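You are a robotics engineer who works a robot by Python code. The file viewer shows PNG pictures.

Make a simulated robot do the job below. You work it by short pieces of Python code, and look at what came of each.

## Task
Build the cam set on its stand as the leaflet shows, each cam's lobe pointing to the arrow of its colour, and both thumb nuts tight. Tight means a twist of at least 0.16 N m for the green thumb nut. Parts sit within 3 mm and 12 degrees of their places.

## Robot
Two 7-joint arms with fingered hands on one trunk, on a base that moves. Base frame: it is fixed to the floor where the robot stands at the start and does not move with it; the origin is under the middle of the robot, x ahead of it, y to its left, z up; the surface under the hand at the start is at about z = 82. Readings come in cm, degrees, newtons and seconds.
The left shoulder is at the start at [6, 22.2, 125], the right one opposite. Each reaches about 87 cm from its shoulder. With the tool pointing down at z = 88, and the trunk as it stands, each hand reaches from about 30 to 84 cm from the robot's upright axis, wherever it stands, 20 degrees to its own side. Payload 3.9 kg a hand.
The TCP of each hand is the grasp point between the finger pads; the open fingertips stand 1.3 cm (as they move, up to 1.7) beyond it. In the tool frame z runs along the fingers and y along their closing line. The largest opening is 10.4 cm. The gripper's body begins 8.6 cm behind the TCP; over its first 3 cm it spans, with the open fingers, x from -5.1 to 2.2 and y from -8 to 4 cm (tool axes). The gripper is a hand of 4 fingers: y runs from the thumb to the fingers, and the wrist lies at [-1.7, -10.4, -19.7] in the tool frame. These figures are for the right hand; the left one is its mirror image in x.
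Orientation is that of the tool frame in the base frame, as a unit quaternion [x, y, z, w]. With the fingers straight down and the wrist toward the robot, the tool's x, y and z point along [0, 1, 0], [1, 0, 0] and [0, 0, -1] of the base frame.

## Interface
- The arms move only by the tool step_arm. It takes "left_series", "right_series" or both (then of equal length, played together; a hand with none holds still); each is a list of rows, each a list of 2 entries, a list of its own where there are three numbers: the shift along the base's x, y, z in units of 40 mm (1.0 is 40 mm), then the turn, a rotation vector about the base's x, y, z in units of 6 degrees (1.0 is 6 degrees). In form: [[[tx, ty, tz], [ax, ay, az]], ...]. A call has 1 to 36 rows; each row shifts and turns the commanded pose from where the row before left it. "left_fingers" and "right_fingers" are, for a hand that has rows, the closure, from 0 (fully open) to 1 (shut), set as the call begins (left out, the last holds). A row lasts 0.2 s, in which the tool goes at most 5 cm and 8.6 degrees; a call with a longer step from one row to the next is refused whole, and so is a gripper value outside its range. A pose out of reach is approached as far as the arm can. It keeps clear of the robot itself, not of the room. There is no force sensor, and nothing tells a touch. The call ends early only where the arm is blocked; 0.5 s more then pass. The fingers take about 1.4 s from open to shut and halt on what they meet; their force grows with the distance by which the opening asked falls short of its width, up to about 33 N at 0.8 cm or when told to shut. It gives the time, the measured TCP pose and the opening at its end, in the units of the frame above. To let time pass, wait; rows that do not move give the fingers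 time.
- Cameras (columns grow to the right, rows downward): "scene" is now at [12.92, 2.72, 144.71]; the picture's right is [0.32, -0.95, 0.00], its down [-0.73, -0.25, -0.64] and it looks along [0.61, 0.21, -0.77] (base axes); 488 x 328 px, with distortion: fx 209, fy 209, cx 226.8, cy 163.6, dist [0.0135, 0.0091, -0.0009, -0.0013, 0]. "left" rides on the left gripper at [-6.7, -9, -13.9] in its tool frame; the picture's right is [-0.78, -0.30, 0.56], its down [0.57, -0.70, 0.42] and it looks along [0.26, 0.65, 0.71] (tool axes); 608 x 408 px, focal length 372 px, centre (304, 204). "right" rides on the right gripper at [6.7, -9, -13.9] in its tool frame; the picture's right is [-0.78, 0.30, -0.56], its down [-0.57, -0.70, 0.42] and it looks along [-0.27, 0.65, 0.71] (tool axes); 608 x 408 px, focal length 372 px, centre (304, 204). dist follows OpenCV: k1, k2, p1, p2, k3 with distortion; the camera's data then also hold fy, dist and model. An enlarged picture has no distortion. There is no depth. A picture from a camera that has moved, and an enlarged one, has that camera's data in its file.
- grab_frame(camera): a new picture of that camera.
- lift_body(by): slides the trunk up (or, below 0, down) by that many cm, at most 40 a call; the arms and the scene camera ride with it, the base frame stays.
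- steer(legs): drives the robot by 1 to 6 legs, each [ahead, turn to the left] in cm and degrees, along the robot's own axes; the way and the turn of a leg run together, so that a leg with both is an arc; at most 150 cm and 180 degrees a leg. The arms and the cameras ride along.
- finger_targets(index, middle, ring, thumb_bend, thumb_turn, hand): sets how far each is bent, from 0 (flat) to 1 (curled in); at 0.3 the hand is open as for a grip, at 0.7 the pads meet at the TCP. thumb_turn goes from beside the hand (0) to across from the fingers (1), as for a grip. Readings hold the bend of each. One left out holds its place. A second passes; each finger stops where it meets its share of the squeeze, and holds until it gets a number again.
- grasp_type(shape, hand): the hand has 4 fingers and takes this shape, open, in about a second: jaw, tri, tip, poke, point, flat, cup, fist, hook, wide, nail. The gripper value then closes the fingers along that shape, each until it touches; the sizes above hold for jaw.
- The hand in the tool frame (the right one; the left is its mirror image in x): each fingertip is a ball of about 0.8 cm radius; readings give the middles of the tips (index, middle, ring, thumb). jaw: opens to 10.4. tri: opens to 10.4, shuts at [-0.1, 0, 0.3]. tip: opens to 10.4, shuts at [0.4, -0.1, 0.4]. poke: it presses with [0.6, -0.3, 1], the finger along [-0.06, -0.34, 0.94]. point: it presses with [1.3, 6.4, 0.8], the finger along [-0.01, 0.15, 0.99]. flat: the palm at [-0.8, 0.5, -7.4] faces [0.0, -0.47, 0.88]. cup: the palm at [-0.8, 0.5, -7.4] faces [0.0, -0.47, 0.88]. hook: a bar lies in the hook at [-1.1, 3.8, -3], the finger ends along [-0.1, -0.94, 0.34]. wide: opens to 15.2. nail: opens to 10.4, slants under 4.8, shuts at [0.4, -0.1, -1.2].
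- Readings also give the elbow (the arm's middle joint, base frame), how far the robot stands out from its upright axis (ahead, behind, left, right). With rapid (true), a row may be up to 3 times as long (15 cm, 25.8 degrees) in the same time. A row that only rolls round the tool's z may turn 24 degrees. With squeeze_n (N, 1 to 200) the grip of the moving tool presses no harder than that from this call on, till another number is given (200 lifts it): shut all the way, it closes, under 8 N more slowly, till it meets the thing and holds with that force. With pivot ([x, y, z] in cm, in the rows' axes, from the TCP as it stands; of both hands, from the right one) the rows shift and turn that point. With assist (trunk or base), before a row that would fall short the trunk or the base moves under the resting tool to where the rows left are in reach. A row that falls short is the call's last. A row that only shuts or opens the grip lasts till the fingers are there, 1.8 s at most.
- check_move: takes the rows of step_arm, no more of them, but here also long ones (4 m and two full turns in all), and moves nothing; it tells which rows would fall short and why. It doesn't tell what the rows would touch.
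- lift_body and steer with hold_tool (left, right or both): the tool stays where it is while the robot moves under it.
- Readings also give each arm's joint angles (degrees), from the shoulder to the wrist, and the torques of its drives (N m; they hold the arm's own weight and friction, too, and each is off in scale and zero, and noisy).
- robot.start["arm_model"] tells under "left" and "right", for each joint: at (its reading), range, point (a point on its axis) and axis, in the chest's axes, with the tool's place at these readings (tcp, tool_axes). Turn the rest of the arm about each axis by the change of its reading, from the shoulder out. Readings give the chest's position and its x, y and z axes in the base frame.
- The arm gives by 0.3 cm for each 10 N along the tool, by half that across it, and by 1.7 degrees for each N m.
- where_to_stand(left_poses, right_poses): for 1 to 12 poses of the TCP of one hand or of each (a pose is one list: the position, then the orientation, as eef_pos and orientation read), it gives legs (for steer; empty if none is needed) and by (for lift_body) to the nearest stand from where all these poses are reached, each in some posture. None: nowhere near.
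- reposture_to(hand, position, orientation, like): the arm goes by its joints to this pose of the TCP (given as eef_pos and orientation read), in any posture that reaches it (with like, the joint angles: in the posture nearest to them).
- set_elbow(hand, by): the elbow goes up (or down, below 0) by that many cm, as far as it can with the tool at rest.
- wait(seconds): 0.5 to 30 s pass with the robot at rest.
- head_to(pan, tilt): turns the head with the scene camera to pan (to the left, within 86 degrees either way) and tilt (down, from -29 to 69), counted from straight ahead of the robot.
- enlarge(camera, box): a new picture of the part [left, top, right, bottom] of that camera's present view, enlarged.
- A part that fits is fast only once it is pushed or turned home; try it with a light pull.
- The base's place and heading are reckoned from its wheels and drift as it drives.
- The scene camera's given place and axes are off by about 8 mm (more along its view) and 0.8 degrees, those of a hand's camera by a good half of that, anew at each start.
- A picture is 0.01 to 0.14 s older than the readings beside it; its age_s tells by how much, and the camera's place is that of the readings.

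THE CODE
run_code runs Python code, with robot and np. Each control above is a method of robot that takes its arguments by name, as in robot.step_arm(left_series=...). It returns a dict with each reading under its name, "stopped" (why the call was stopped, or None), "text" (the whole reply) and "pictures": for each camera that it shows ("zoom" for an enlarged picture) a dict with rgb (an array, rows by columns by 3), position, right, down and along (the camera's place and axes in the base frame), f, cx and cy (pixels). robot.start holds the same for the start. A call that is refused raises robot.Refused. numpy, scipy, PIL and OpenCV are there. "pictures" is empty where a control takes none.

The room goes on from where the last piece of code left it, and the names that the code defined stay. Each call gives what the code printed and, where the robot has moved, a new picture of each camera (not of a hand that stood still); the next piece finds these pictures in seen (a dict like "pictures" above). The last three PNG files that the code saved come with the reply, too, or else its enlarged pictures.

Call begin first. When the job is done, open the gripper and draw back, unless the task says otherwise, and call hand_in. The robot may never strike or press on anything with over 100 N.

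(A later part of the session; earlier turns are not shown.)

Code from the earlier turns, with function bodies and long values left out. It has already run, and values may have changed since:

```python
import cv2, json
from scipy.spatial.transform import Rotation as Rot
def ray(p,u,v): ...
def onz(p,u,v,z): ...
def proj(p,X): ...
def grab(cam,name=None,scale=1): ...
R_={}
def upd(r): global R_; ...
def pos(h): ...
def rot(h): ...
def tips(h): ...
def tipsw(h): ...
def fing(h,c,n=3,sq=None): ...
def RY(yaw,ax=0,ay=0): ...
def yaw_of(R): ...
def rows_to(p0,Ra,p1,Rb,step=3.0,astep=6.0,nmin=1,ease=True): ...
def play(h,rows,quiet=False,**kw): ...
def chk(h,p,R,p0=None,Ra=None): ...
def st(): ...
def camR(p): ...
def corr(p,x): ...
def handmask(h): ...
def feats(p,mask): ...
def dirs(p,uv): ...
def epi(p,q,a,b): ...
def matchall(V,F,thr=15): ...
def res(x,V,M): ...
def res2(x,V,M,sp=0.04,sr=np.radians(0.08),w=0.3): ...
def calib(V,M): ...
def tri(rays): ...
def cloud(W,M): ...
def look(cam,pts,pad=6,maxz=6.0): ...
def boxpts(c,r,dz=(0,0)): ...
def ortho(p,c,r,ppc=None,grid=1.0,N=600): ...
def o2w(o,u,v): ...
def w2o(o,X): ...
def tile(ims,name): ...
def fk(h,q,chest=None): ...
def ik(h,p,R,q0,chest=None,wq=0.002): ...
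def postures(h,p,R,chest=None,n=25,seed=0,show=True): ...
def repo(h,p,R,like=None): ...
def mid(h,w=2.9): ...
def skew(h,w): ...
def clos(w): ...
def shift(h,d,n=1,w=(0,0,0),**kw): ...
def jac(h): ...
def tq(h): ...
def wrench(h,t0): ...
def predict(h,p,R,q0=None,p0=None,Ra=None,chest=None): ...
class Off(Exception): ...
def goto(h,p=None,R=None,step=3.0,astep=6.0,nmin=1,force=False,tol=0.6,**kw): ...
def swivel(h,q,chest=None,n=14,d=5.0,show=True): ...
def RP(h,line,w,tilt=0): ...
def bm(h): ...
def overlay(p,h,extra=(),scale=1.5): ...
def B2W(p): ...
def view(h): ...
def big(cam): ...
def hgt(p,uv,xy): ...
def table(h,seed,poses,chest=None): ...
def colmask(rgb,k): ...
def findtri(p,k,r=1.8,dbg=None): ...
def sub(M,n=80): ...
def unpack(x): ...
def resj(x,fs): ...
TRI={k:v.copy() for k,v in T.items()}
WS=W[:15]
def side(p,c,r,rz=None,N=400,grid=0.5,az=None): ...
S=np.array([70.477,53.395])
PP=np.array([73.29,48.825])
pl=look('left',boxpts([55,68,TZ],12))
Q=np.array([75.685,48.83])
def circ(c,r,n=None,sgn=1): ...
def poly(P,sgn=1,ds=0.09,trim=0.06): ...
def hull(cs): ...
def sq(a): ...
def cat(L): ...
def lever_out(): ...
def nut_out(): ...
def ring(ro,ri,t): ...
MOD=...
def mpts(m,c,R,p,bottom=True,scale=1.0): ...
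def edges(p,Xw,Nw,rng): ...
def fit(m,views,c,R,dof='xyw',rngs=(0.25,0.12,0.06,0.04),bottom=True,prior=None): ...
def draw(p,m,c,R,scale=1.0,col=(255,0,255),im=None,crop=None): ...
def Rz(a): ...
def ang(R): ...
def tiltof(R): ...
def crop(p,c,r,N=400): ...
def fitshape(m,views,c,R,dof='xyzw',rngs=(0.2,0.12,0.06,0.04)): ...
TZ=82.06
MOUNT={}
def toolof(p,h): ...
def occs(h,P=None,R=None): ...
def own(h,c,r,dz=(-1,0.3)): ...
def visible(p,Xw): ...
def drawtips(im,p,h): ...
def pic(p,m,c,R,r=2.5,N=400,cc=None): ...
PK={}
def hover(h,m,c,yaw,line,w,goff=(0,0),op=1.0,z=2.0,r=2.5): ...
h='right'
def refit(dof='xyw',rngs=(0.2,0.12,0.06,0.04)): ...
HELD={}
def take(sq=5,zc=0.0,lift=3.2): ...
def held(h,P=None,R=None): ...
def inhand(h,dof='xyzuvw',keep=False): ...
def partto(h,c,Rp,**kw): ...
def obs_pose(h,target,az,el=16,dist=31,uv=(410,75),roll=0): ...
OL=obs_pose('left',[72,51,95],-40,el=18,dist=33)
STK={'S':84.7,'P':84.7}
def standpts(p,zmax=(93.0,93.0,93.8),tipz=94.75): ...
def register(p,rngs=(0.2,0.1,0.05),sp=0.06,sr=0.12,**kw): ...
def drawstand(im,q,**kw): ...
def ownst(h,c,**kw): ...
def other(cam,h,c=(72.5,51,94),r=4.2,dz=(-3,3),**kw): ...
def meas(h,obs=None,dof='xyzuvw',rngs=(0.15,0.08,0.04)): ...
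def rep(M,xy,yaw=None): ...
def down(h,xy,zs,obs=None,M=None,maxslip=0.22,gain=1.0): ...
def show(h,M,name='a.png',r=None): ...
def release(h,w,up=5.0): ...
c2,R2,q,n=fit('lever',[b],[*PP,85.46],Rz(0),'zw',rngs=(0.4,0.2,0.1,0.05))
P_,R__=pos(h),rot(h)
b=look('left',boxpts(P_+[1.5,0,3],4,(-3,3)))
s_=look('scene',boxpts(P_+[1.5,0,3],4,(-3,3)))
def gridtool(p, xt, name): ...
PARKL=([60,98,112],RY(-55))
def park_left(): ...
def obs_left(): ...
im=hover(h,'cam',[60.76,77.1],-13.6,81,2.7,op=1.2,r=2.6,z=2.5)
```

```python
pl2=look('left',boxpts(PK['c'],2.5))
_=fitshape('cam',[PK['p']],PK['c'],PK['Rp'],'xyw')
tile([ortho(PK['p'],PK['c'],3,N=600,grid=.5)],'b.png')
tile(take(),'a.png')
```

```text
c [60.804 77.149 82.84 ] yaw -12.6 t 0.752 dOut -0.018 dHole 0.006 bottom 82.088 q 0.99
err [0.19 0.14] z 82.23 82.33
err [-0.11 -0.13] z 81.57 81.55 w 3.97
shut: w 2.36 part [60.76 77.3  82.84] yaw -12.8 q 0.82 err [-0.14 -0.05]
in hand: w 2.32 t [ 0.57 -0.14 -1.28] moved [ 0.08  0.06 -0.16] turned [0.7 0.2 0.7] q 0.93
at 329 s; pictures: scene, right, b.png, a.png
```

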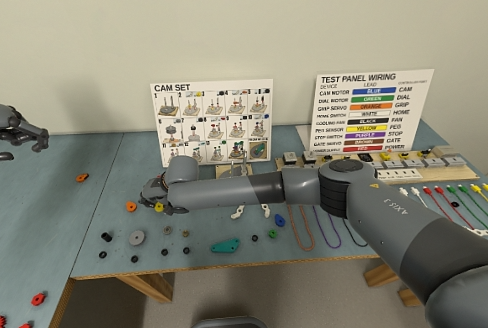

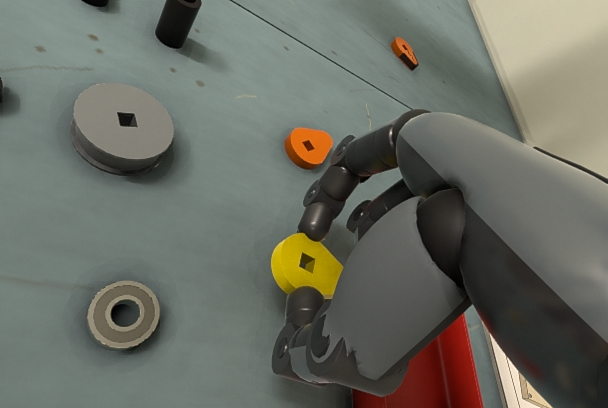

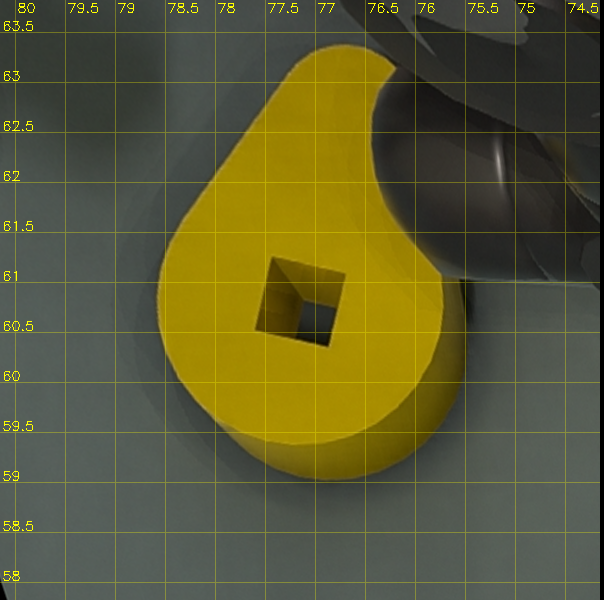

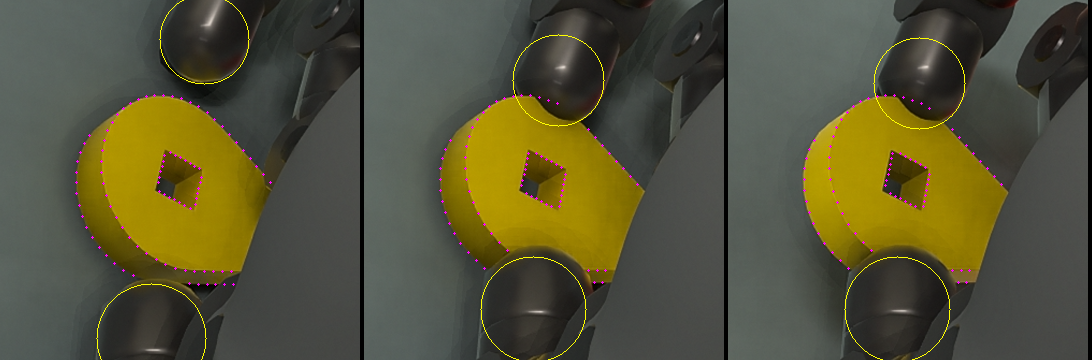

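```python
MOD['cam']=dict(out=hull([(0,0,1.432),(2.0,0,0.632)]),holes=sq(0.752),t=0.755)
im=inhand(h,keep=True); im=inhand(h,keep=True)
goto(h,pos(h)+[0,0,13.5],step=2.5)
partto(h,[63,56,99.5],Rz(0.3))
partto(h,[*S,94.95+0.78+1.2],Rz(0.3),step=2)
obs_left()
partto(h,[*S,94.95+0.78+0.4],Rz(0.3),step=.5); st()
M=meas(h,'left'); rep(M,S); show(h,M)
```

```text
in hand: w 2.32 t [ 0.57 -0.14 -1.28] moved [-0.06 -0.03  0.03] turned [0.3 0.3 0.6] q 0.91
in hand: w 2.32 t [ 0.62 -0.18 -1.31] moved [-0.01 -0.01  0.02] turned [-0.4 -0.6 -0.7] q 0.90
left [63.27 69.41 95.39] yaw -28.2 z [ 0.311 -0.255 -0.915] w 3.11 nail q [4.3, 59.0, -38.0, 130.2, 11.8, -34.6, 44.9] elbow [23.53, 103.91, 108.69]
right [71.19 53.59 94.86] yaw 83.5 z [-0.003  0.014 -1.   ] w 2.29 nail q [63.2, 49.4, -65.6, 93.2, 99.3, -53.6, -36.3] elbow [45.01, 20.2, 119.62]
t 339.8 base [12.26, 57.99, 0.3] chest [12.49, 57.56, 124.92]
top z 96.24 off [-0.02 -0.1 ] yaw 0.5 tilt [ 0.6 -0.4] | hand says [ 0.04 -0.01] 96.21 slip [-0.06 -0.09  0.03] [ 0.2  0.8 -0.1] q 0.72
at 340 s; pictures: scene, right, left, a.png
```

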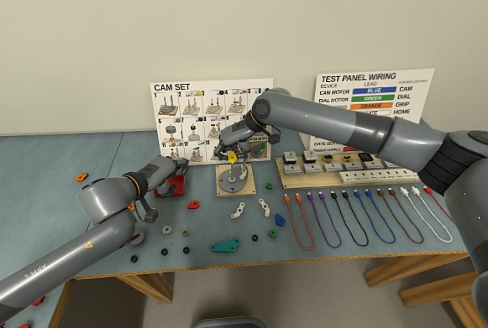

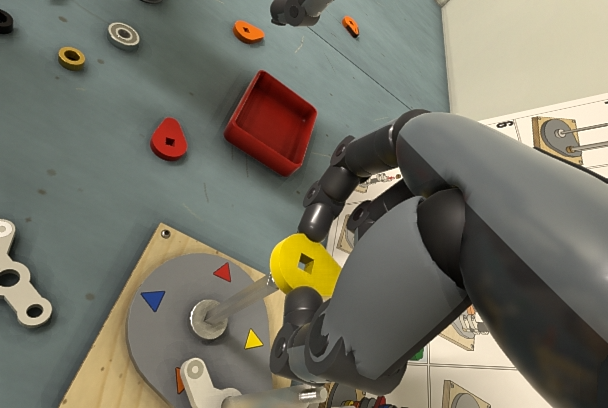

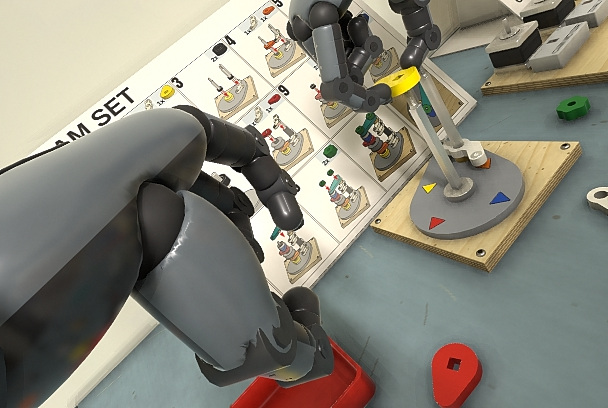

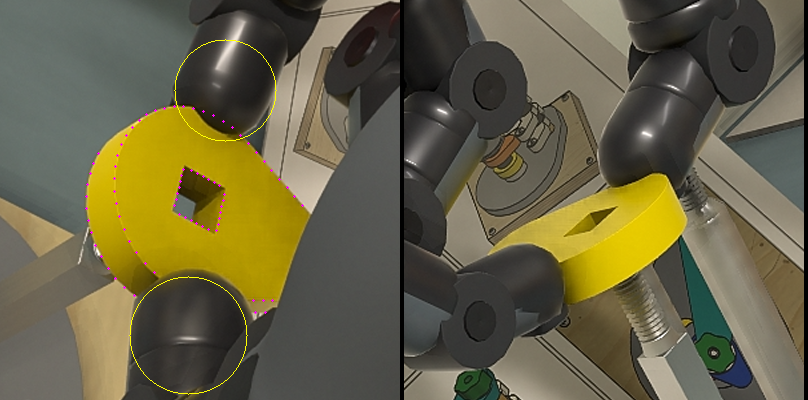

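```python
def adopt(h,M):
    a=M['a']; HELD[h]['t']=a['R'].inv().apply(M['c']-a['P']); HELD[h]['R']=a['R'].inv()*M['R']; M['ca']=M['c'].copy(); M['Ra']=M['R']
upd(robot.set_elbow(hand='left',by=5)); print(R_['left_elbow'],R_['left_joint angles'])
M=meas(h,'left'); rep(M,S); adopt(h,M)
M=down(h,S,[95.85,95.45,94.9,94.45],obs='left',M=M,gain=0.6,maxslip=0.15); show(h,M)
```

```text
[26.32, 106.18, 113.8] [13.9, 69.6, -50.0, 128.4, 0.2, -29.1, 65.8]
top z 96.26 off [ 0.03 -0.09] yaw 1.4 tilt [ 1.9 -0.7] | hand says [0.08 0.  ] 96.22 slip [-0.06 -0.09  0.04] [0.4 2.1 0.9] q 0.77
top z 95.95 off [-0.11 -0.12] yaw 1.8 tilt [ 2.9 -1.2] | hand says [-0.08 -0.09] 95.90 slip [-0.03 -0.04  0.05] [0.6 1.1 0.5] q 0.70
     F [ 4.8  2.8 -1.2] w 2.29
top z 95.53 off [ 0.02 -0.08] yaw 1.8 tilt [4.8 0.2] | hand says [ 0.03 -0.04] 95.49 slip [-0.02 -0.04  0.04] [-0.8  3.   0.5] q 0.71
     F [ 4.9  1.7 -1.1] w 2.28
top z 94.81 off [ 0.03 -0.05] yaw 2.3 tilt [ 2.8 -1. ] | hand says [ 0.02 -0.04] 94.81 slip [ 0.01 -0.01 -0.  ] [0.3 1.  0.9] q 0.79
     F [0.8 0.3 0.5] w 2.32
top z 94.61 off [ 0.01 -0.08] yaw 1.1 tilt [2.  1.4] | hand says [-0.03 -0.06] 94.60 slip [ 0.04 -0.02  0.01] [-2.1  0.2 -0.3] q 0.67
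     F [ 2.  -0.5  0.3] w 2.32
at 344 s; pictures: scene, right, a.png
```

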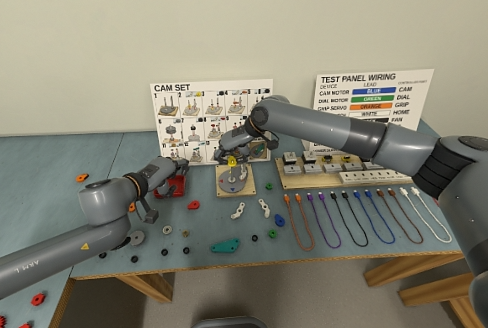

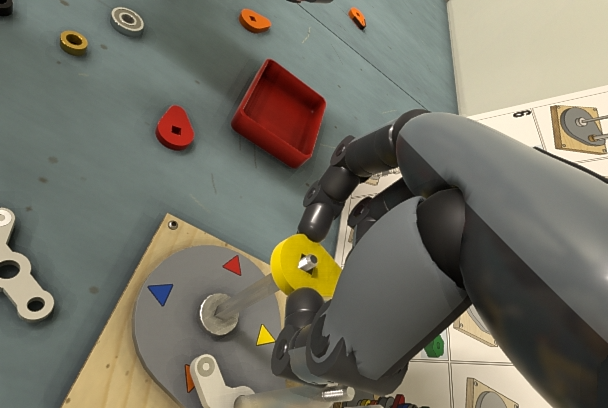

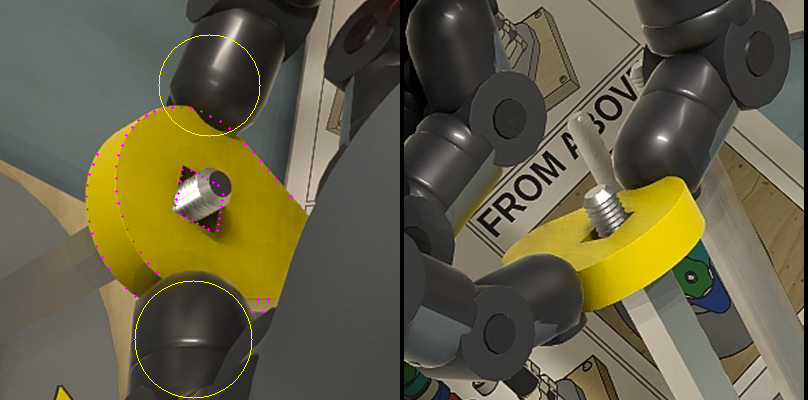

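```python
def meas(h,obs=None,rngs=(0.15,0.08,0.04),dof='xyzuvw'):
    H=HELD[h]; c,Rp=held(h); a=ownst(h,c); ca,Ra=held(h,a['P'],a['R'])
    z2=dict(own(h,c,H['r']))
    for k in ('position','right','down','along','P','R','occ'): z2[k]=a[k]
    V=[z2]; c1,R2,q,n=fit(H['m'],V,ca,Ra,dof,rngs=rngs); c2=c1; Ro=None
    if obs:
        V.append(other(obs,h)); c2,_,q2,n=fit(H['m'],V,c1,R2,'xyz',rngs=rngs)
        _,Ro,q3,_=fit(H['m'],V[1:],c2,R2,'xyzuv',rngs=rngs)
    return dict(c=c2,c1=c1,R=R2,Ro=Ro,ca=ca,Ra=Ra,q=q,V=V,a=a,slip=c2-ca,turn=np.degrees((R2*Ra.inv()).as_rotvec()))
def rep(M,xy,yaw=None):
    print('top %.2f'%M['c'][2],'off',(M['c'][:2]-xy).round(2),'yaw %.1f'%ang(M['R']),'tilt',tiltof(M['R']).round(1),'' if M['Ro'] is None else 'obs %s'%tiltof(M['Ro']).round(1),'| hand',(M['ca'][:2]-xy).round(2),'slip',M['slip'].round(2),M['turn'].round(1),'q %.2f'%M['q'])
M=meas(h,'left'); rep(M,S); print(M['c1']-M['c'],M['a']['reg'],M['V'][1]['reg'])
tile([draw(crop(M['V'][0],M['c'],2.5,600),'cam',M['c1'],M['R']),draw(crop(M['V'][1],M['c'],2.8,600),'cam',M['c'],M['R'])],'a.png')
```

```text
top 94.53 off [ 0.04 -0.03] yaw 1.3 tilt [ 3.6 -0.6] obs [1.8 0.9] | hand [-0.03 -0.06] slip [ 0.06  0.03 -0.07] [-0.1  1.7 -0.1] q 0.88
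[ 0.00354253  0.00495436 -0.00848044] shift [0.07 0.15] n 229 q 0.74 shift [ 0.03 -0.03] n 209 q 0.84
at 344 s; pictures: a.png
```

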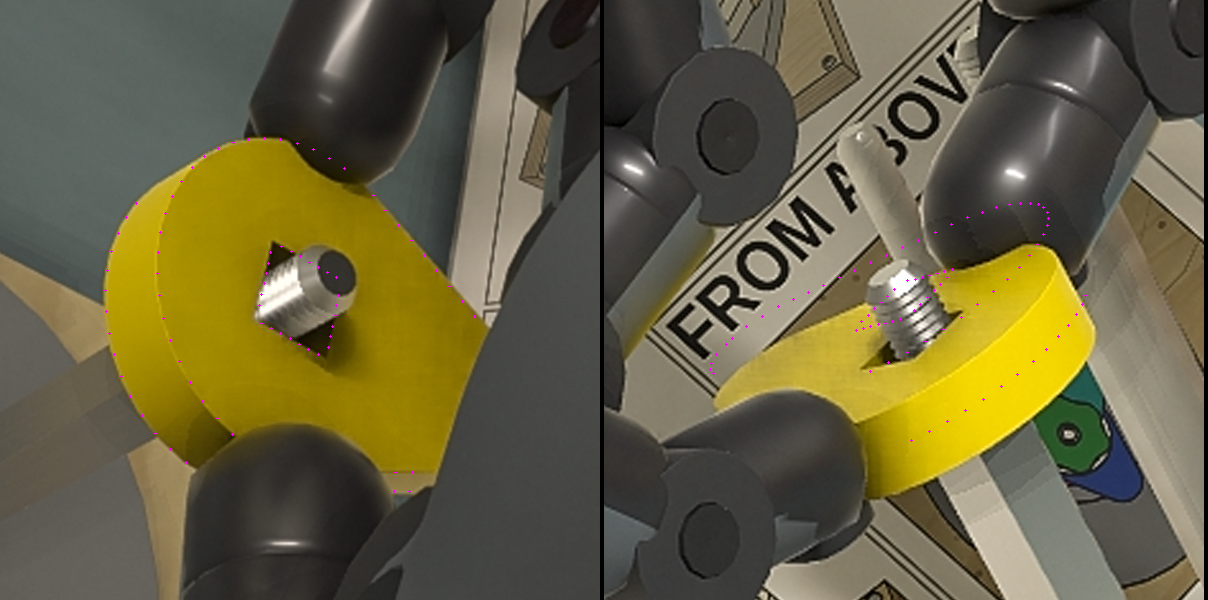

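```python
def drawtop(im,q):
    for c,r,z in [(S,0.19,94.95),(PP,0.19,94.95),(Q,0.15,94.3)]:
        X,_=circ(c,r,16)
        for u,v in proj(q,np.c_[X,np.full(16,z)]): cv2.circle(im,(int(u),int(v)),1,(0,255,0),-1)
    return im
ims=[]
for v in (M['V'][0],M['V'][1],look('left',boxpts([72,51,94],3))):
    q=crop(v,M['c'],3,500); ims.append(drawtop(draw(q,'cam',M['c'],M['R']),q))
tile(ims,'a.png'); print(toolof(M['V'][1],'left')[0],pos('left'),M['V'][1]['position'])
```

```text
[63.21471976 69.53113376 95.22500446] [63.26 69.39 95.39] [ 47.80485324  71.2814409  105.03482855]
at 344 s; pictures: a.png
```

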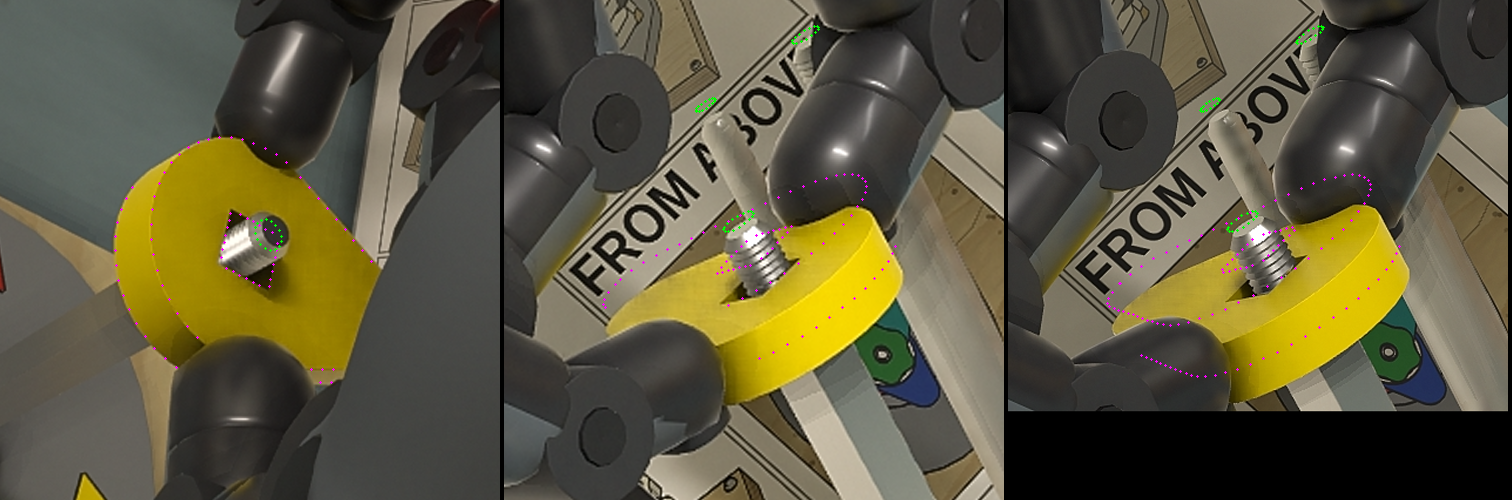

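```python
def partocc(h):
    if h not in HELD: return []
    c,Rp=held(h); m=MOD[HELD[h]['m']]; X=m['out'][0][::8]; X=np.vstack([X*0.9,X*0.5,[[0,0]]])
    return [(c+Rp.apply([x,y,-z]),0.6) for x,y in X for z in np.arange(0.3,m['t'],0.6)]
def stackocc():
    L=[]
    for k,c in (('S',S),('P',PP)):
        for z in np.arange(85,STK[k]+0.1,1.0): L.append((np.r_[c,z],1.1))
    return L+STK.get('extra',[])
STK['extra']=[(np.array([70.5,50.0,85.1]),0.9),(np.array([71.5,49.1,85.1]),0.9)]
def setpose(p,a):
    q=dict(p)
    for k in ('position','right','down','along'): q[k]=a[k]
    return q
def regcam(cam,h=None,**kw):
    p=look(cam,[TRI[k] for k in 'yrbo']+[[*S,95.2],[*PP,95.2],[*Q,94.5]],pad=10)
    if cam!='scene':
        t,Rm=MOUNT[cam]; P,R=toolof(p,cam); R2=Rot.concatenate([R,rot(cam)]).mean(); P2=(P+pos(cam))/2
        p['position']=P2+R2.apply(t); p['right'],p['down'],p['along']=(R2*Rm).as_matrix().T; p['h']=cam
    else: kw=dict(rngs=(0.4,0.2,0.1),sp=0.1,sr=0.2,**kw)
    p['occ']=stackocc()+sum([occs(k)+partocc(k) for k in {h,cam}-{None,'scene'}],[])
    occ=p['occ']; p=register(p,**kw); p['occ_reg']=occ
    return p
def meas(h,obs=None,rngs=(0.15,0.08,0.04)):
    H=HELD[h]; a=regcam(h,h); ca,Ra=held(h,a['P'],a['R'])
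    z2=setpose(own(h,held(h)[0],H['r']),a); z2.update(P=a['P'],R=a['R'],occ=a['occ'])
    V=[z2]; c1,R2,q,n=fit(H['m'],V,ca,Ra,'xyzuvw',rngs=rngs); Ro=None
    d=c1-a['position']; d/=np.linalg.norm(d); c2=c1+d*((ca-c1)@d)   # depth stays as before
    qo=0
    if obs:
        b=regcam(obs,h); z3=setpose(look(obs,boxpts(c2,H['r'],(-1,.5))),b); z3['occ']=occs(h); z3['reg']=b['reg']; V.append(z3)
        best=max((fit(H['m'],[z3],c2+d*s_,R2,'xyz',rngs=(0.12,0.06,0.04)) for s_ in (-0.45,-0.3,-0.15,0,0.15,0.3,0.45)),key=lambda r:r[2]*r[3]); qo=best[2]
        d2=best[0]-b['position']; c2,e=tri([(a['position'],d),(b['position'],d2/np.linalg.norm(d2))])
        _,Ro,_,_=fit(H['m'],[z3],best[0],R2,'xyzuv',rngs=(0.06,0.04))
        return dict(c=c2,c1=c1,R=R2,Ro=Ro,ca=ca,Ra=Ra,q=q,V=V,a=a,b=b,gap=e[0]*2,qo=qo,slip=c2-ca,turn=np.degrees((R2*Ra.inv()).as_rotvec()))
    return dict(c=c2,c1=c1,R=R2,Ro=Ro,ca=ca,Ra=Ra,q=q,V=V,a=a,slip=c2-ca,turn=np.degrees((R2*Ra.inv()).as_rotvec()))
def rep(M,xy,yaw=None):
    print('top %.2f'%M['c'][2],'off',(M['c'][:2]-xy).round(2),'yaw %.1f'%ang(M['R']),'tilt',tiltof(M['R']).round(1),'' if M['Ro'] is None else 'obs %s q %.2f gap %.2f'%(tiltof(M['Ro']).round(1),M['qo'],M['gap']),'| slip',M['slip'].round(2),M['turn'].round(1),'q %.2f'%M['q'])
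def show(h,M,name='a.png',r=None):
    m=HELD[h]['m']; r=r or HELD[h]['r']*1.1; ims=[]
    for v in M['V']:
        q=crop(v,M['c'],r,400); ims.append(drawtop(draw(q,m,M['c'],M['R']),q))
    tile(ims,name)
M=meas(h,'left'); rep(M,S); print(M['a']['reg'],M['b']['reg'],pos(h)); show(h,M)
tile([drawstand(M[k]['rgb'].copy(),M[k]) for k in 'ab'],'b.png')
```

```text
top 94.29 off [0.13 0.07] yaw 1.4 tilt [ 3.7 -0.8] obs [ 2.1 -1.1] q 0.72 gap 0.02 | slip [ 0.14  0.13 -0.23] [-0.   1.7 -0.1] q 0.90
shift [-0.01  0.11] n 225 q 0.84 shift [ 0.07 -0.01] n 351 q 0.74 [71.12 53.49 93.01]
at 344 s; pictures: a.png, b.png
```

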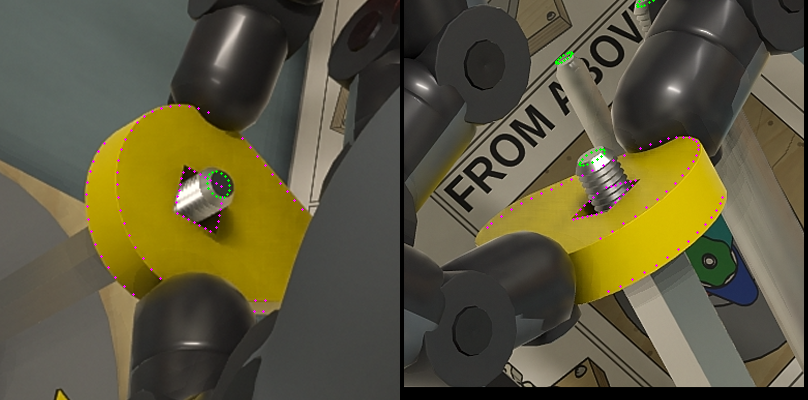

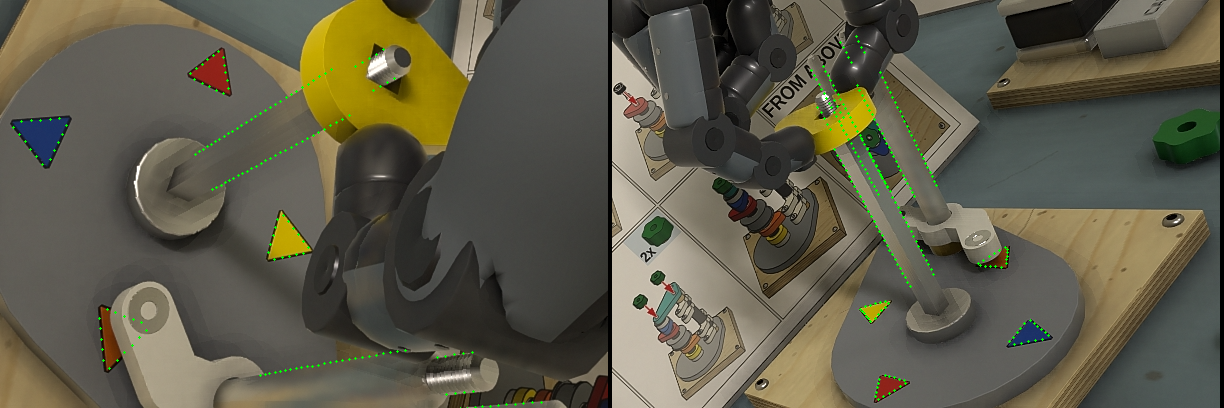

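```python
def adjust(h,M,xy,yaw=None,dz=0,gain=1.0,rg=1.0,n=2):
    """turn about the part and shift, as a relative move"""
    R=M['R']
    if M['Ro'] is not None and M['qo']>0.6:
        t=0.65*tiltof(M['R'])+0.35*tiltof(M['Ro'])
    else: t=tiltof(R)
    w=np.array([t[1],-t[0],0 if yaw is None else (yaw-ang(R)+180)%360-180])*rg
    piv=rot(h).apply(HELD[h]['t']); d=np.r_[(xy-M['c'][:2])*gain,dz]
    d=d+piv-Rot.from_rotvec(np.radians(w)).apply(piv)
    return shift(h,d,n,w)
adopt(h,M); adjust(h,M,S,0.3,dz=0.05,rg=0.9); M=meas(h,'left'); rep(M,S)
def down(h,xy,zs,obs=None,M=None,maxslip=0.2,gain=0.5):
    M=M or meas(h,obs); t0=tq(h)
    for z in zs:
        d=np.r_[(xy-M['c'][:2])*gain,z-M['c'][2]]
        shift(h,d,max(2,int(np.ceil(abs(d[2])/0.25))))
        M=meas(h,obs); rep(M,xy)
        if M['slip'][2]>maxslip or np.abs(M['turn']).max()>7: print('SLIP: stop',wrench(h,t0)[:3].round(1)); break
    return M
M=down(h,S,[94.0,93.7,93.3],obs='left',M=M); show(h,M)
```

```text
top 94.25 off [0.03 0.06] yaw 1.5 tilt [-1.2 -1. ] obs [-3.  -0.7] q 0.79 gap 0.08 | slip [ 0.01 -0.02  0.06] [ 0.8 -1.9  1.2] q 0.90
top 93.97 off [-0.05  0.02] yaw -0.7 tilt [-4.2 -1.2] obs [-3.8 -1.1] q 0.86 gap 0.03 | slip [-0.02 -0.02  0.  ] [ 1.2 -5.  -0.8] q 0.90
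top 93.75 off [0.02 0.04] yaw 1.1 tilt [ 0.7 -1.2] obs [-1.  -0.9] q 0.79 gap 0.05 | slip [-0.    0.01 -0.05] [ 1.5 -0.1  1.3] q 0.93
top 93.30 off [0.03 0.03] yaw 0.4 tilt [ 0.3 -1. ] obs [-0.7 -1.4] q 0.71 gap 0.03 | slip [ 0.   -0.01 -0.02] [ 1.4 -0.6  0.7] q 0.87
at 347 s; pictures: scene, right, a.png
```

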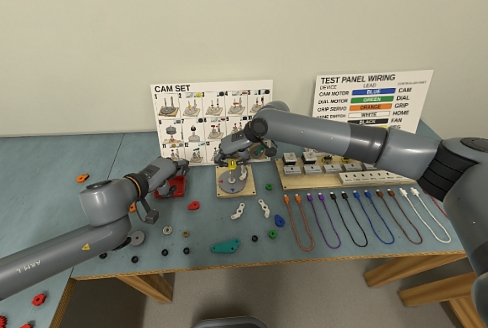

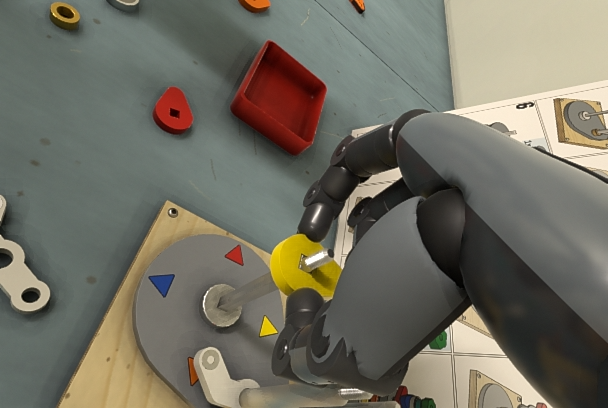

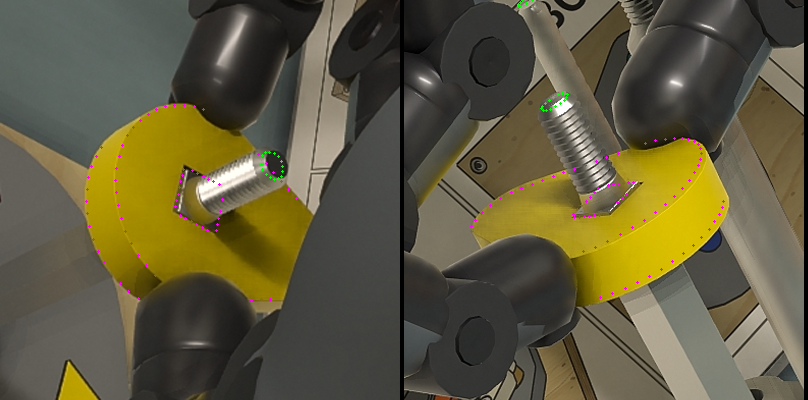

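```python
M=down(h,S,[92.8,92.3],obs='left',M=M)
release(h,3.6)
def seated(m,xy,z,yaw,cam='left',r=3.2,dof='zw'):
    b=regcam(cam); p=setpose(look(cam,boxpts([*xy,z],r,(-1.5,1.5))),b)
    c2,R2,q,n=max((fit(m,[p],[*xy,z+s_],Rz(yaw),dof,rngs=(0.15,0.08,0.05)) for s_ in (-0.2,0,0.2)),key=lambda r:r[2]*r[3])
    print(m,'top z %.2f (expected %.2f) yaw %.1f q %.2f'%(c2[2],z,ang(R2),q))
    return [draw(p,m,c2,R2),look('scene',boxpts([72,51,88],4,(-4,7)))]
tile(seated('cam',S,85.5,0),'a.png')
```

```text
top 92.75 off [-0.01  0.01] yaw -1.0 tilt [-0.6 -4.1] obs [-1.7 -2.4] q 0.85 gap 0.03 | slip [-0.05  0.   -0.08] [ 4.5 -1.4 -0.8] q 0.85
top 92.19 off [-0.02 -0.01] yaw -2.6 tilt [ 0.5 -3.6] obs [-0.6 -2.3] q 0.82 gap 0.03 | slip [-0.07 -0.01 -0.04] [ 4.1 -0.2 -2.6] q 0.89
cam top z 85.47 (expected 85.50) yaw 1.7 q 0.87
at 352 s; pictures: scene, right, a.png
```

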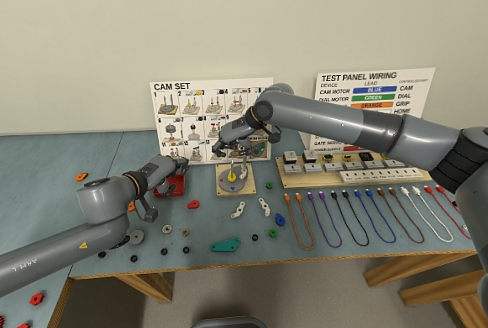

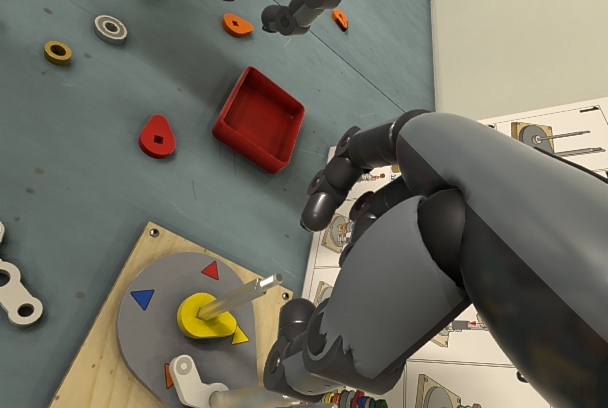

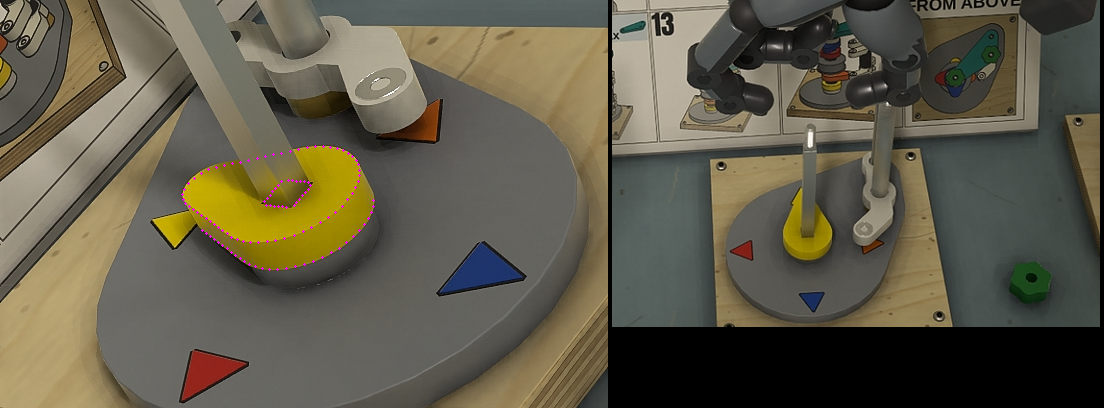

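```python
STK['S']=85.5; STK['extra']+=[(np.array([72.3,53.4,85.1]),0.9)]
def take(sq=5,zc=0.0,lift=3.2):
    h=PK['h']; zt=TZ-0.47+zc; ims=[]
    shift(h,[PK['e'][0]*.7,PK['e'][1]*.7,zt+0.6-pos(h)[2]],3); p=refit(); print('err',PK['e'][:2].round(2),'z',pos(h)[2],p['P'][2].round(2))
    z=(pos(h)[2]+p['P'][2])/2
    shift(h,[PK['e'][0]*.5,PK['e'][1]*.5,zt-z],3); p=refit(); print('err',PK['e'][:2].round(2),'z',pos(h)[2],p['P'][2].round(2),'w',R_[h+'_grip_width'])
    for k in range(3):
        z=(pos(h)[2]+p['P'][2])/2; ex=abs(PK['e']@np.array([-np.sin(np.radians(PK['line'])),np.cos(np.radians(PK['line'])),0]))
        if z<zt+0.1 and ex<0.13: break
        shift(h,[PK['e'][0]*.5,PK['e'][1]*.5,min(0,zt-z)*.8],1); p=refit(); print('err',PK['e'][:2].round(2),'z',pos(h)[2],p['P'][2].round(2),'w',R_[h+'_grip_width'])
    ims.append(pic(p,PK['m'],PK['c'],PK['Rp'],PK['r']*1.1,300))
    fing(h,1.0,1,sq=sq); fing(h,1.0,5)
    p=refit(rngs=(0.4,0.25,0.12,0.06,0.04)); ims.append(pic(p,PK['m'],PK['c'],PK['Rp'],PK['r']*1.1,300))
    print('shut: w',R_[h+'_grip_width'],'part',PK['c'].round(2),'yaw %.1f q %.2f'%(ang(PK['Rp']),PK['q']),'err',PK['e'][:2].round(2))
    HELD[h]=dict(m=PK['m'],t=p['R'].inv().apply(PK['c']-p['P']),R=p['R'].inv()*PK['Rp'],r=PK['r'])
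    shift(h,[0,0,lift],int(np.ceil(lift/0.8))); ims.append(inhand(h)); return ims
def inhand(h,keep=True):
    H=HELD[h]; c,Rp=held(h); p=own(h,c,H['r']); c,Rp=held(h,p['P'],p['R'])
    c1,R2,q,n=fit(H['m'],[p],c,Rp,'xyzuvw',rngs=(0.2,0.12,0.08,0.04))
    d=c1-p['position']; d/=np.linalg.norm(d); c2=c1+d*((c-c1)@d)
    print('in hand: w',R_[h+'_grip_width'],'t',H['t'].round(2),'moved',(c2-c).round(2),'depth %.2f'%((c1-c)@d),'turned',np.degrees((R2*Rp.inv()).as_rotvec()).round(1),'q %.2f'%q)
    if keep: H['t']=p['R'].inv().apply(c2-p['P']); H['R']=p['R'].inv()*R2
    return pic(p,H['m'],c1,R2,H['r']*1.1,300)
goto(h,[62,50,100],RY(100))
im=hover(h,'sp',[49.99,48.05],0,135,1.5,op=1.3,r=1.8,z=2.2); st()
_=fitshape('sp',[PK['p']],PK['c'],PK['Rp'],'xy')
tile([im,look('scene',boxpts(PK['c'],5,(0,5)))],'a.png')
```

```text
part [49.95 47.95 82.84] yaw 0.0 q 0.94 n 122 err [-0.14 -0.11] open 2.81
left [63.34 69.48 95.38] yaw -28.2 z [ 0.311 -0.255 -0.915] w 3.11 nail q [14.3, 70.1, -49.8, 128.9, 1.1, -29.2, 65.7] elbow [26.5, 105.91, 113.9]
right [50.57 48.33 83.71] yaw 120.4 z [-0.001 -0.004 -1.   ] w 2.81 nail q [45.7, 61.7, -71.2, 118.8, 97.7, -56.9, -66.7] elbow [37.94, 13.43, 116.39]
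t 357.6 base [12.26, 57.99, 0.3] chest [12.53, 57.53, 124.76]
c [49.947 47.942 82.84 ] yaw 0.0 t 0.753 dOut -0.006 dHole 0.000 bottom 82.087 q 0.98
at 358 s; pictures: scene, right, a.png
```

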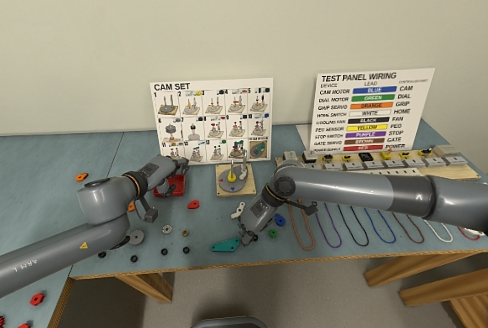

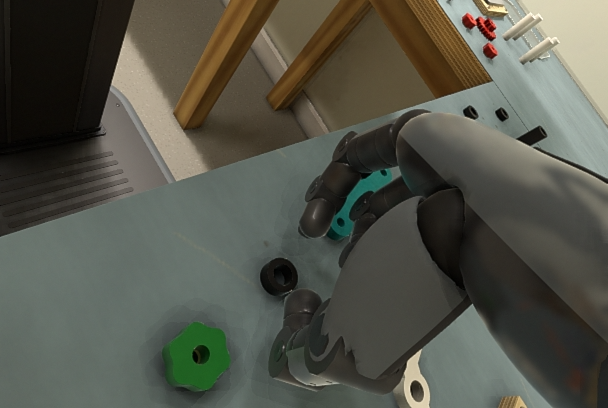

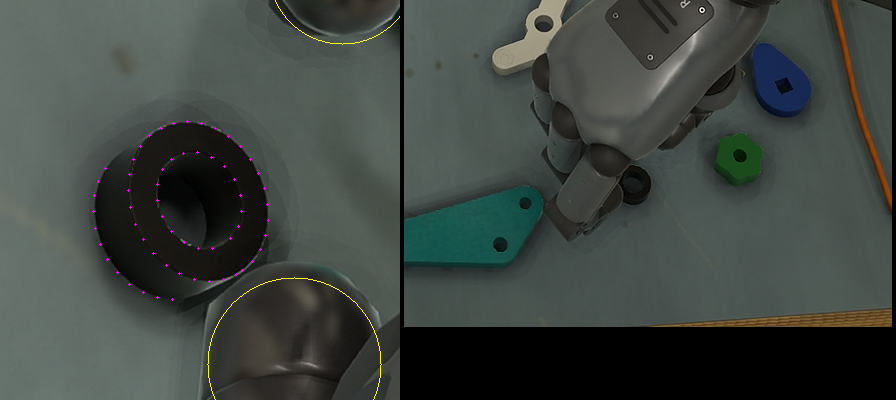

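```python
MOD['sp']=ring(0.875,0.535,0.755)
tile(take(sq=4),'a.png')
```

```text
err [-0.07  0.09] z 82.21 82.37
err [ 0.04 -0.1 ] z 81.58 81.58 w 2.82
shut: w 1.25 part [49.91 47.89 82.84] yaw 0.0 q 0.95 err [ 0.12 -0.17]
in hand: w 1.24 t [ 0.44 -0.27 -1.27] moved [-0.   -0.01 -0.01] depth -0.00 turned [-0.1  0.6  0. ] q 0.83
at 363 s; pictures: scene, right, a.png
```

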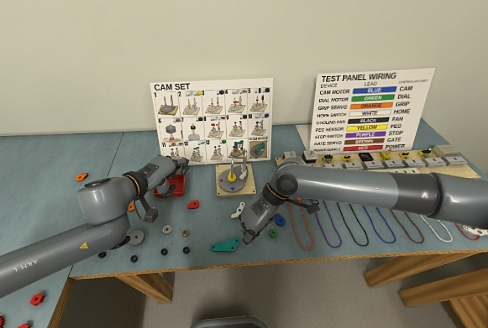

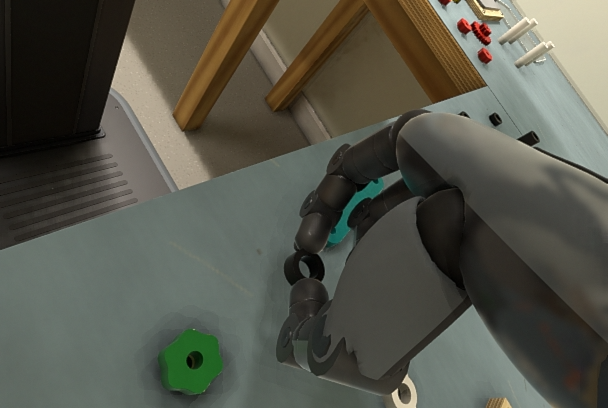

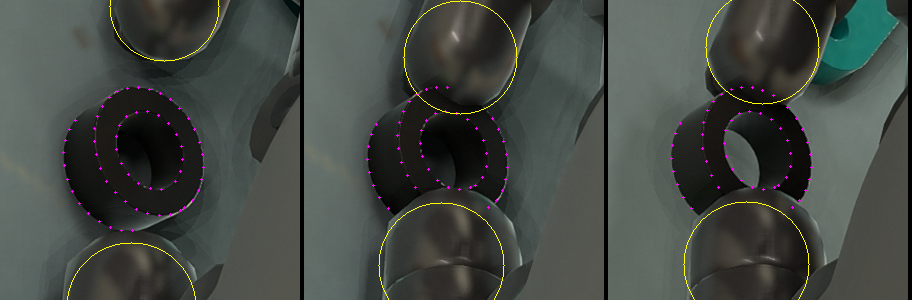

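```python
def roundto(h,c,psi,**kw):
    R=RY(psi); a=(R*HELD[h]['R']).apply([0,0,1]); R=Rot.align_vectors([[0,0,1]],[a])[0]*R
    return goto(h,np.array(c,float)-R.apply(HELD[h]['t']),R,**kw)
goto(h,pos(h)+[3,0,13],step=2.5)
roundto(h,[64,51,99.5],80)
roundto(h,[*S,94.95+0.78+1.2],80,step=2); roundto(h,[*S,94.95+0.78+0.4],80,step=.5)
M=meas(h,'left'); rep(M,S); show(h,M)
```

```text
top 96.18 off [-0.04  0.13] yaw -40.7 tilt [0.9 0.1] obs [ 0.2 -1.4] q 0.95 gap 0.04 | slip [ 0.08  0.07 -0.16] [-0.2  1.3  0. ] q 0.94
at 369 s; pictures: scene, right, a.png
```

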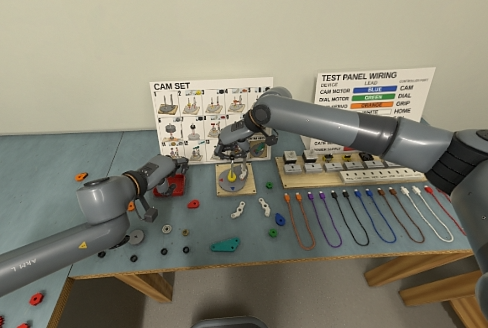

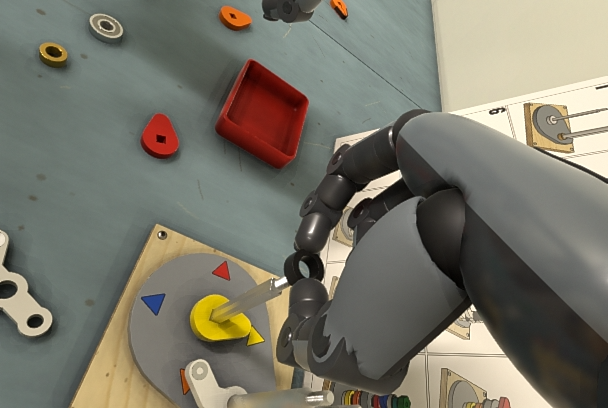

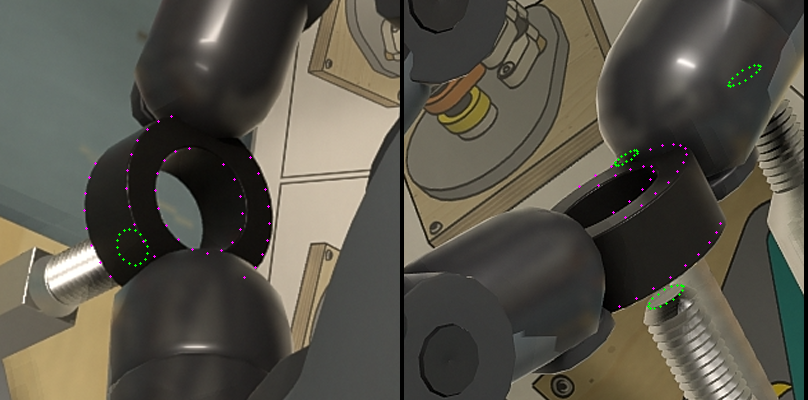

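```python
adopt(h,M); adjust(h,M,S,None,gain=0.8,rg=0.5); M=meas(h,'left'); rep(M,S)
M=down(h,S,[95.2,94.45,93.9,93.3,92.6],obs='left',M=M); show(h,M)
if M['c'][2]<92.85 and M['slip'][2]<0.2:
    release(h,2.5); tile(seated('sp',S,86.27,0),'b.png')
```

```text
top 96.16 off [-0.02 -0.02] yaw -40.6 tilt [ 1.  -0.1] obs [ 0.1 -1.5] q 0.84 gap 0.04 | slip [-0.01 -0.01  0.02] [ 0.1  0.  -0. ] q 0.96
top 95.26 off [ 0.05 -0.05] yaw -40.5 tilt [1.  0.1] obs [-0.1 -1.6] q 0.86 gap 0.06 | slip [-0.01 -0.01  0.  ] [ 0. -0. -0.] q 0.94
top 94.37 off [-0.03  0.03] yaw -40.6 tilt [0.4 0.2] obs [ 0.3 -0.2] q 0.89 gap 0.07 | slip [-0.02 -0.01 -0.  ] [-0.1 -0.5 -0. ] q 0.92
top 93.92 off [-0.   -0.04] yaw -40.6 tilt [0.8 0.5] obs [-0.3 -1.4] q 0.85 gap 0.07 | slip [-0.02 -0.01  0.  ] [-0.4 -0.1  0. ] q 0.87
top 93.36 off [-0.1  -0.03] yaw -40.5 tilt [0.5 1.4] obs [-0.2  2. ] q 0.79 gap 0.01 | slip [-0.06 -0.05  0.11] [-1.2 -0.5  0. ] q 0.90
top 92.90 off [-0.11 -0.17] yaw -40.6 tilt [0.7 0.7] obs [1.1 2.8] q 0.80 gap 0.01 | slip [-0.2  -0.18  0.36] [-0.5 -0.2 -0. ] q 0.82
SLIP: stop [ 0.1 -1.9  0.3]
at 375 s; pictures: scene, right, a.png
```

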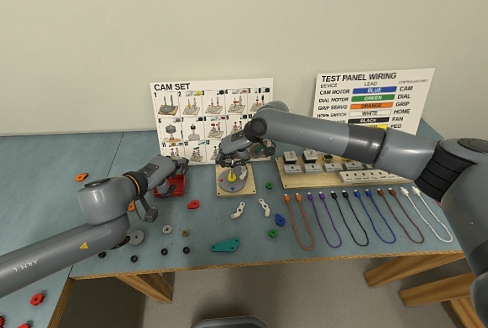

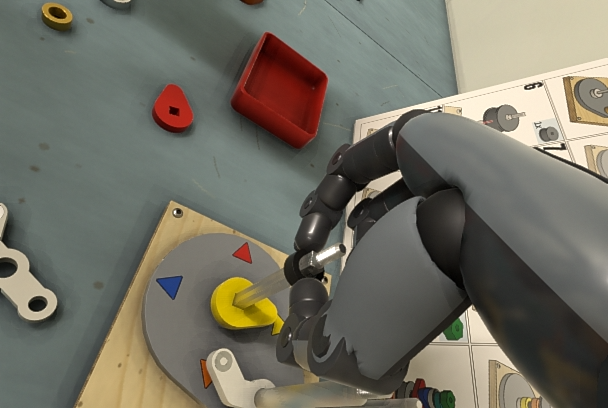

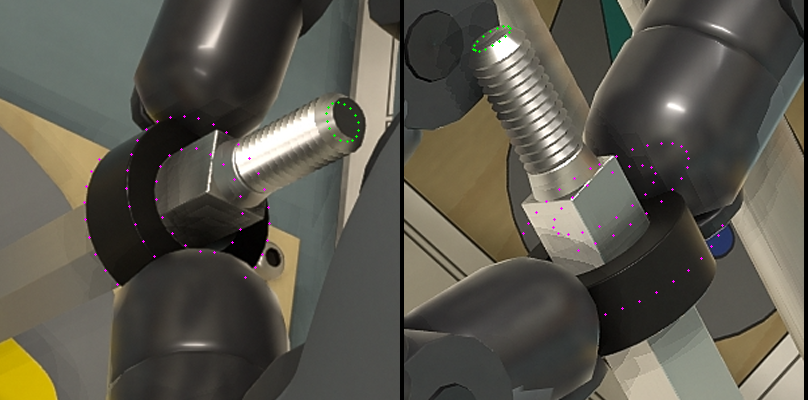

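```python
release(h,2.5); tile(seated('sp',S,86.27,0),'b.png')
```

```text
sp top z 86.29 (expected 86.27) yaw 0.0 q 0.88
at 379 s; pictures: scene, right, b.png
```

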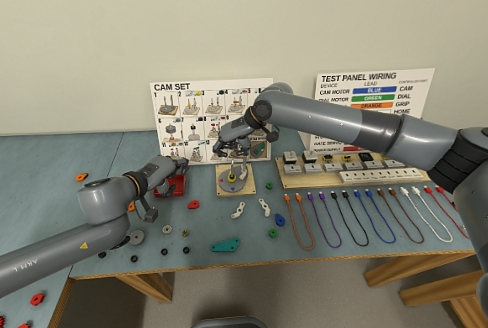

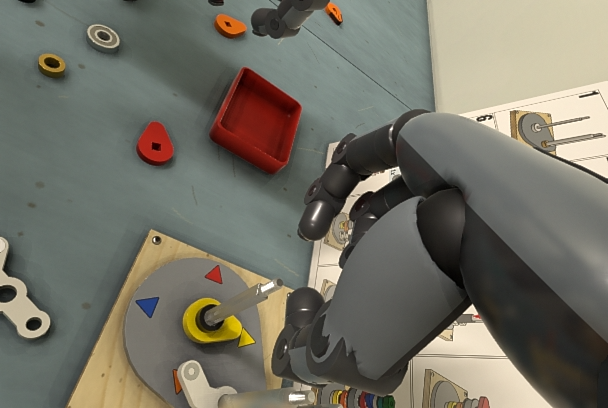

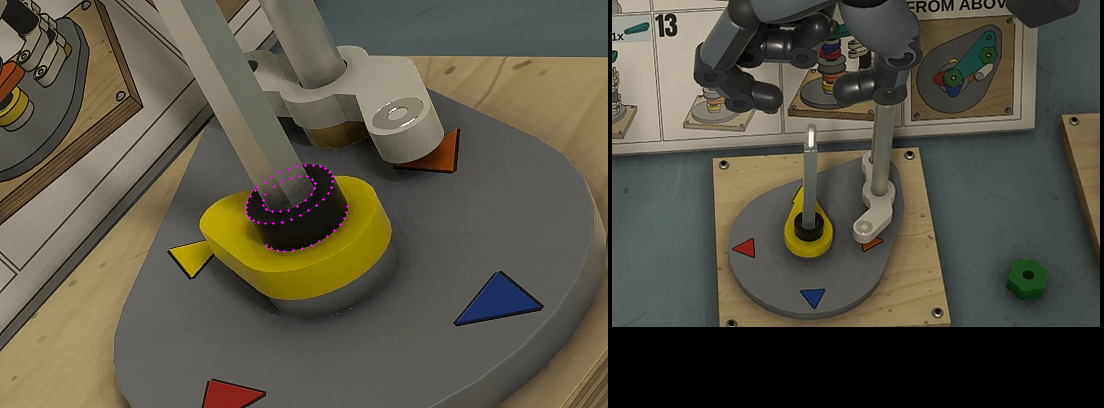

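```python
STK['S']=86.3
goto(h,[62,45,102],RY(85))
goto('left',[60,80,105],RY(-40,0,-10)); goto('left',[54,92,104],RY(-75)); upd(robot.wait(seconds=.5))
A1=look('left',boxpts([53,78,TZ],10)); A2=look('scene',boxpts([53,78,TZ],10))
tile([ortho(A1,[54,77,TZ+.78],12,grid=2,N=720),ortho(A2,[54,77,TZ+.78],12,grid=2,N=720)],'a.png')
```

```text
at 384 s; pictures: scene, right, left, a.png
```

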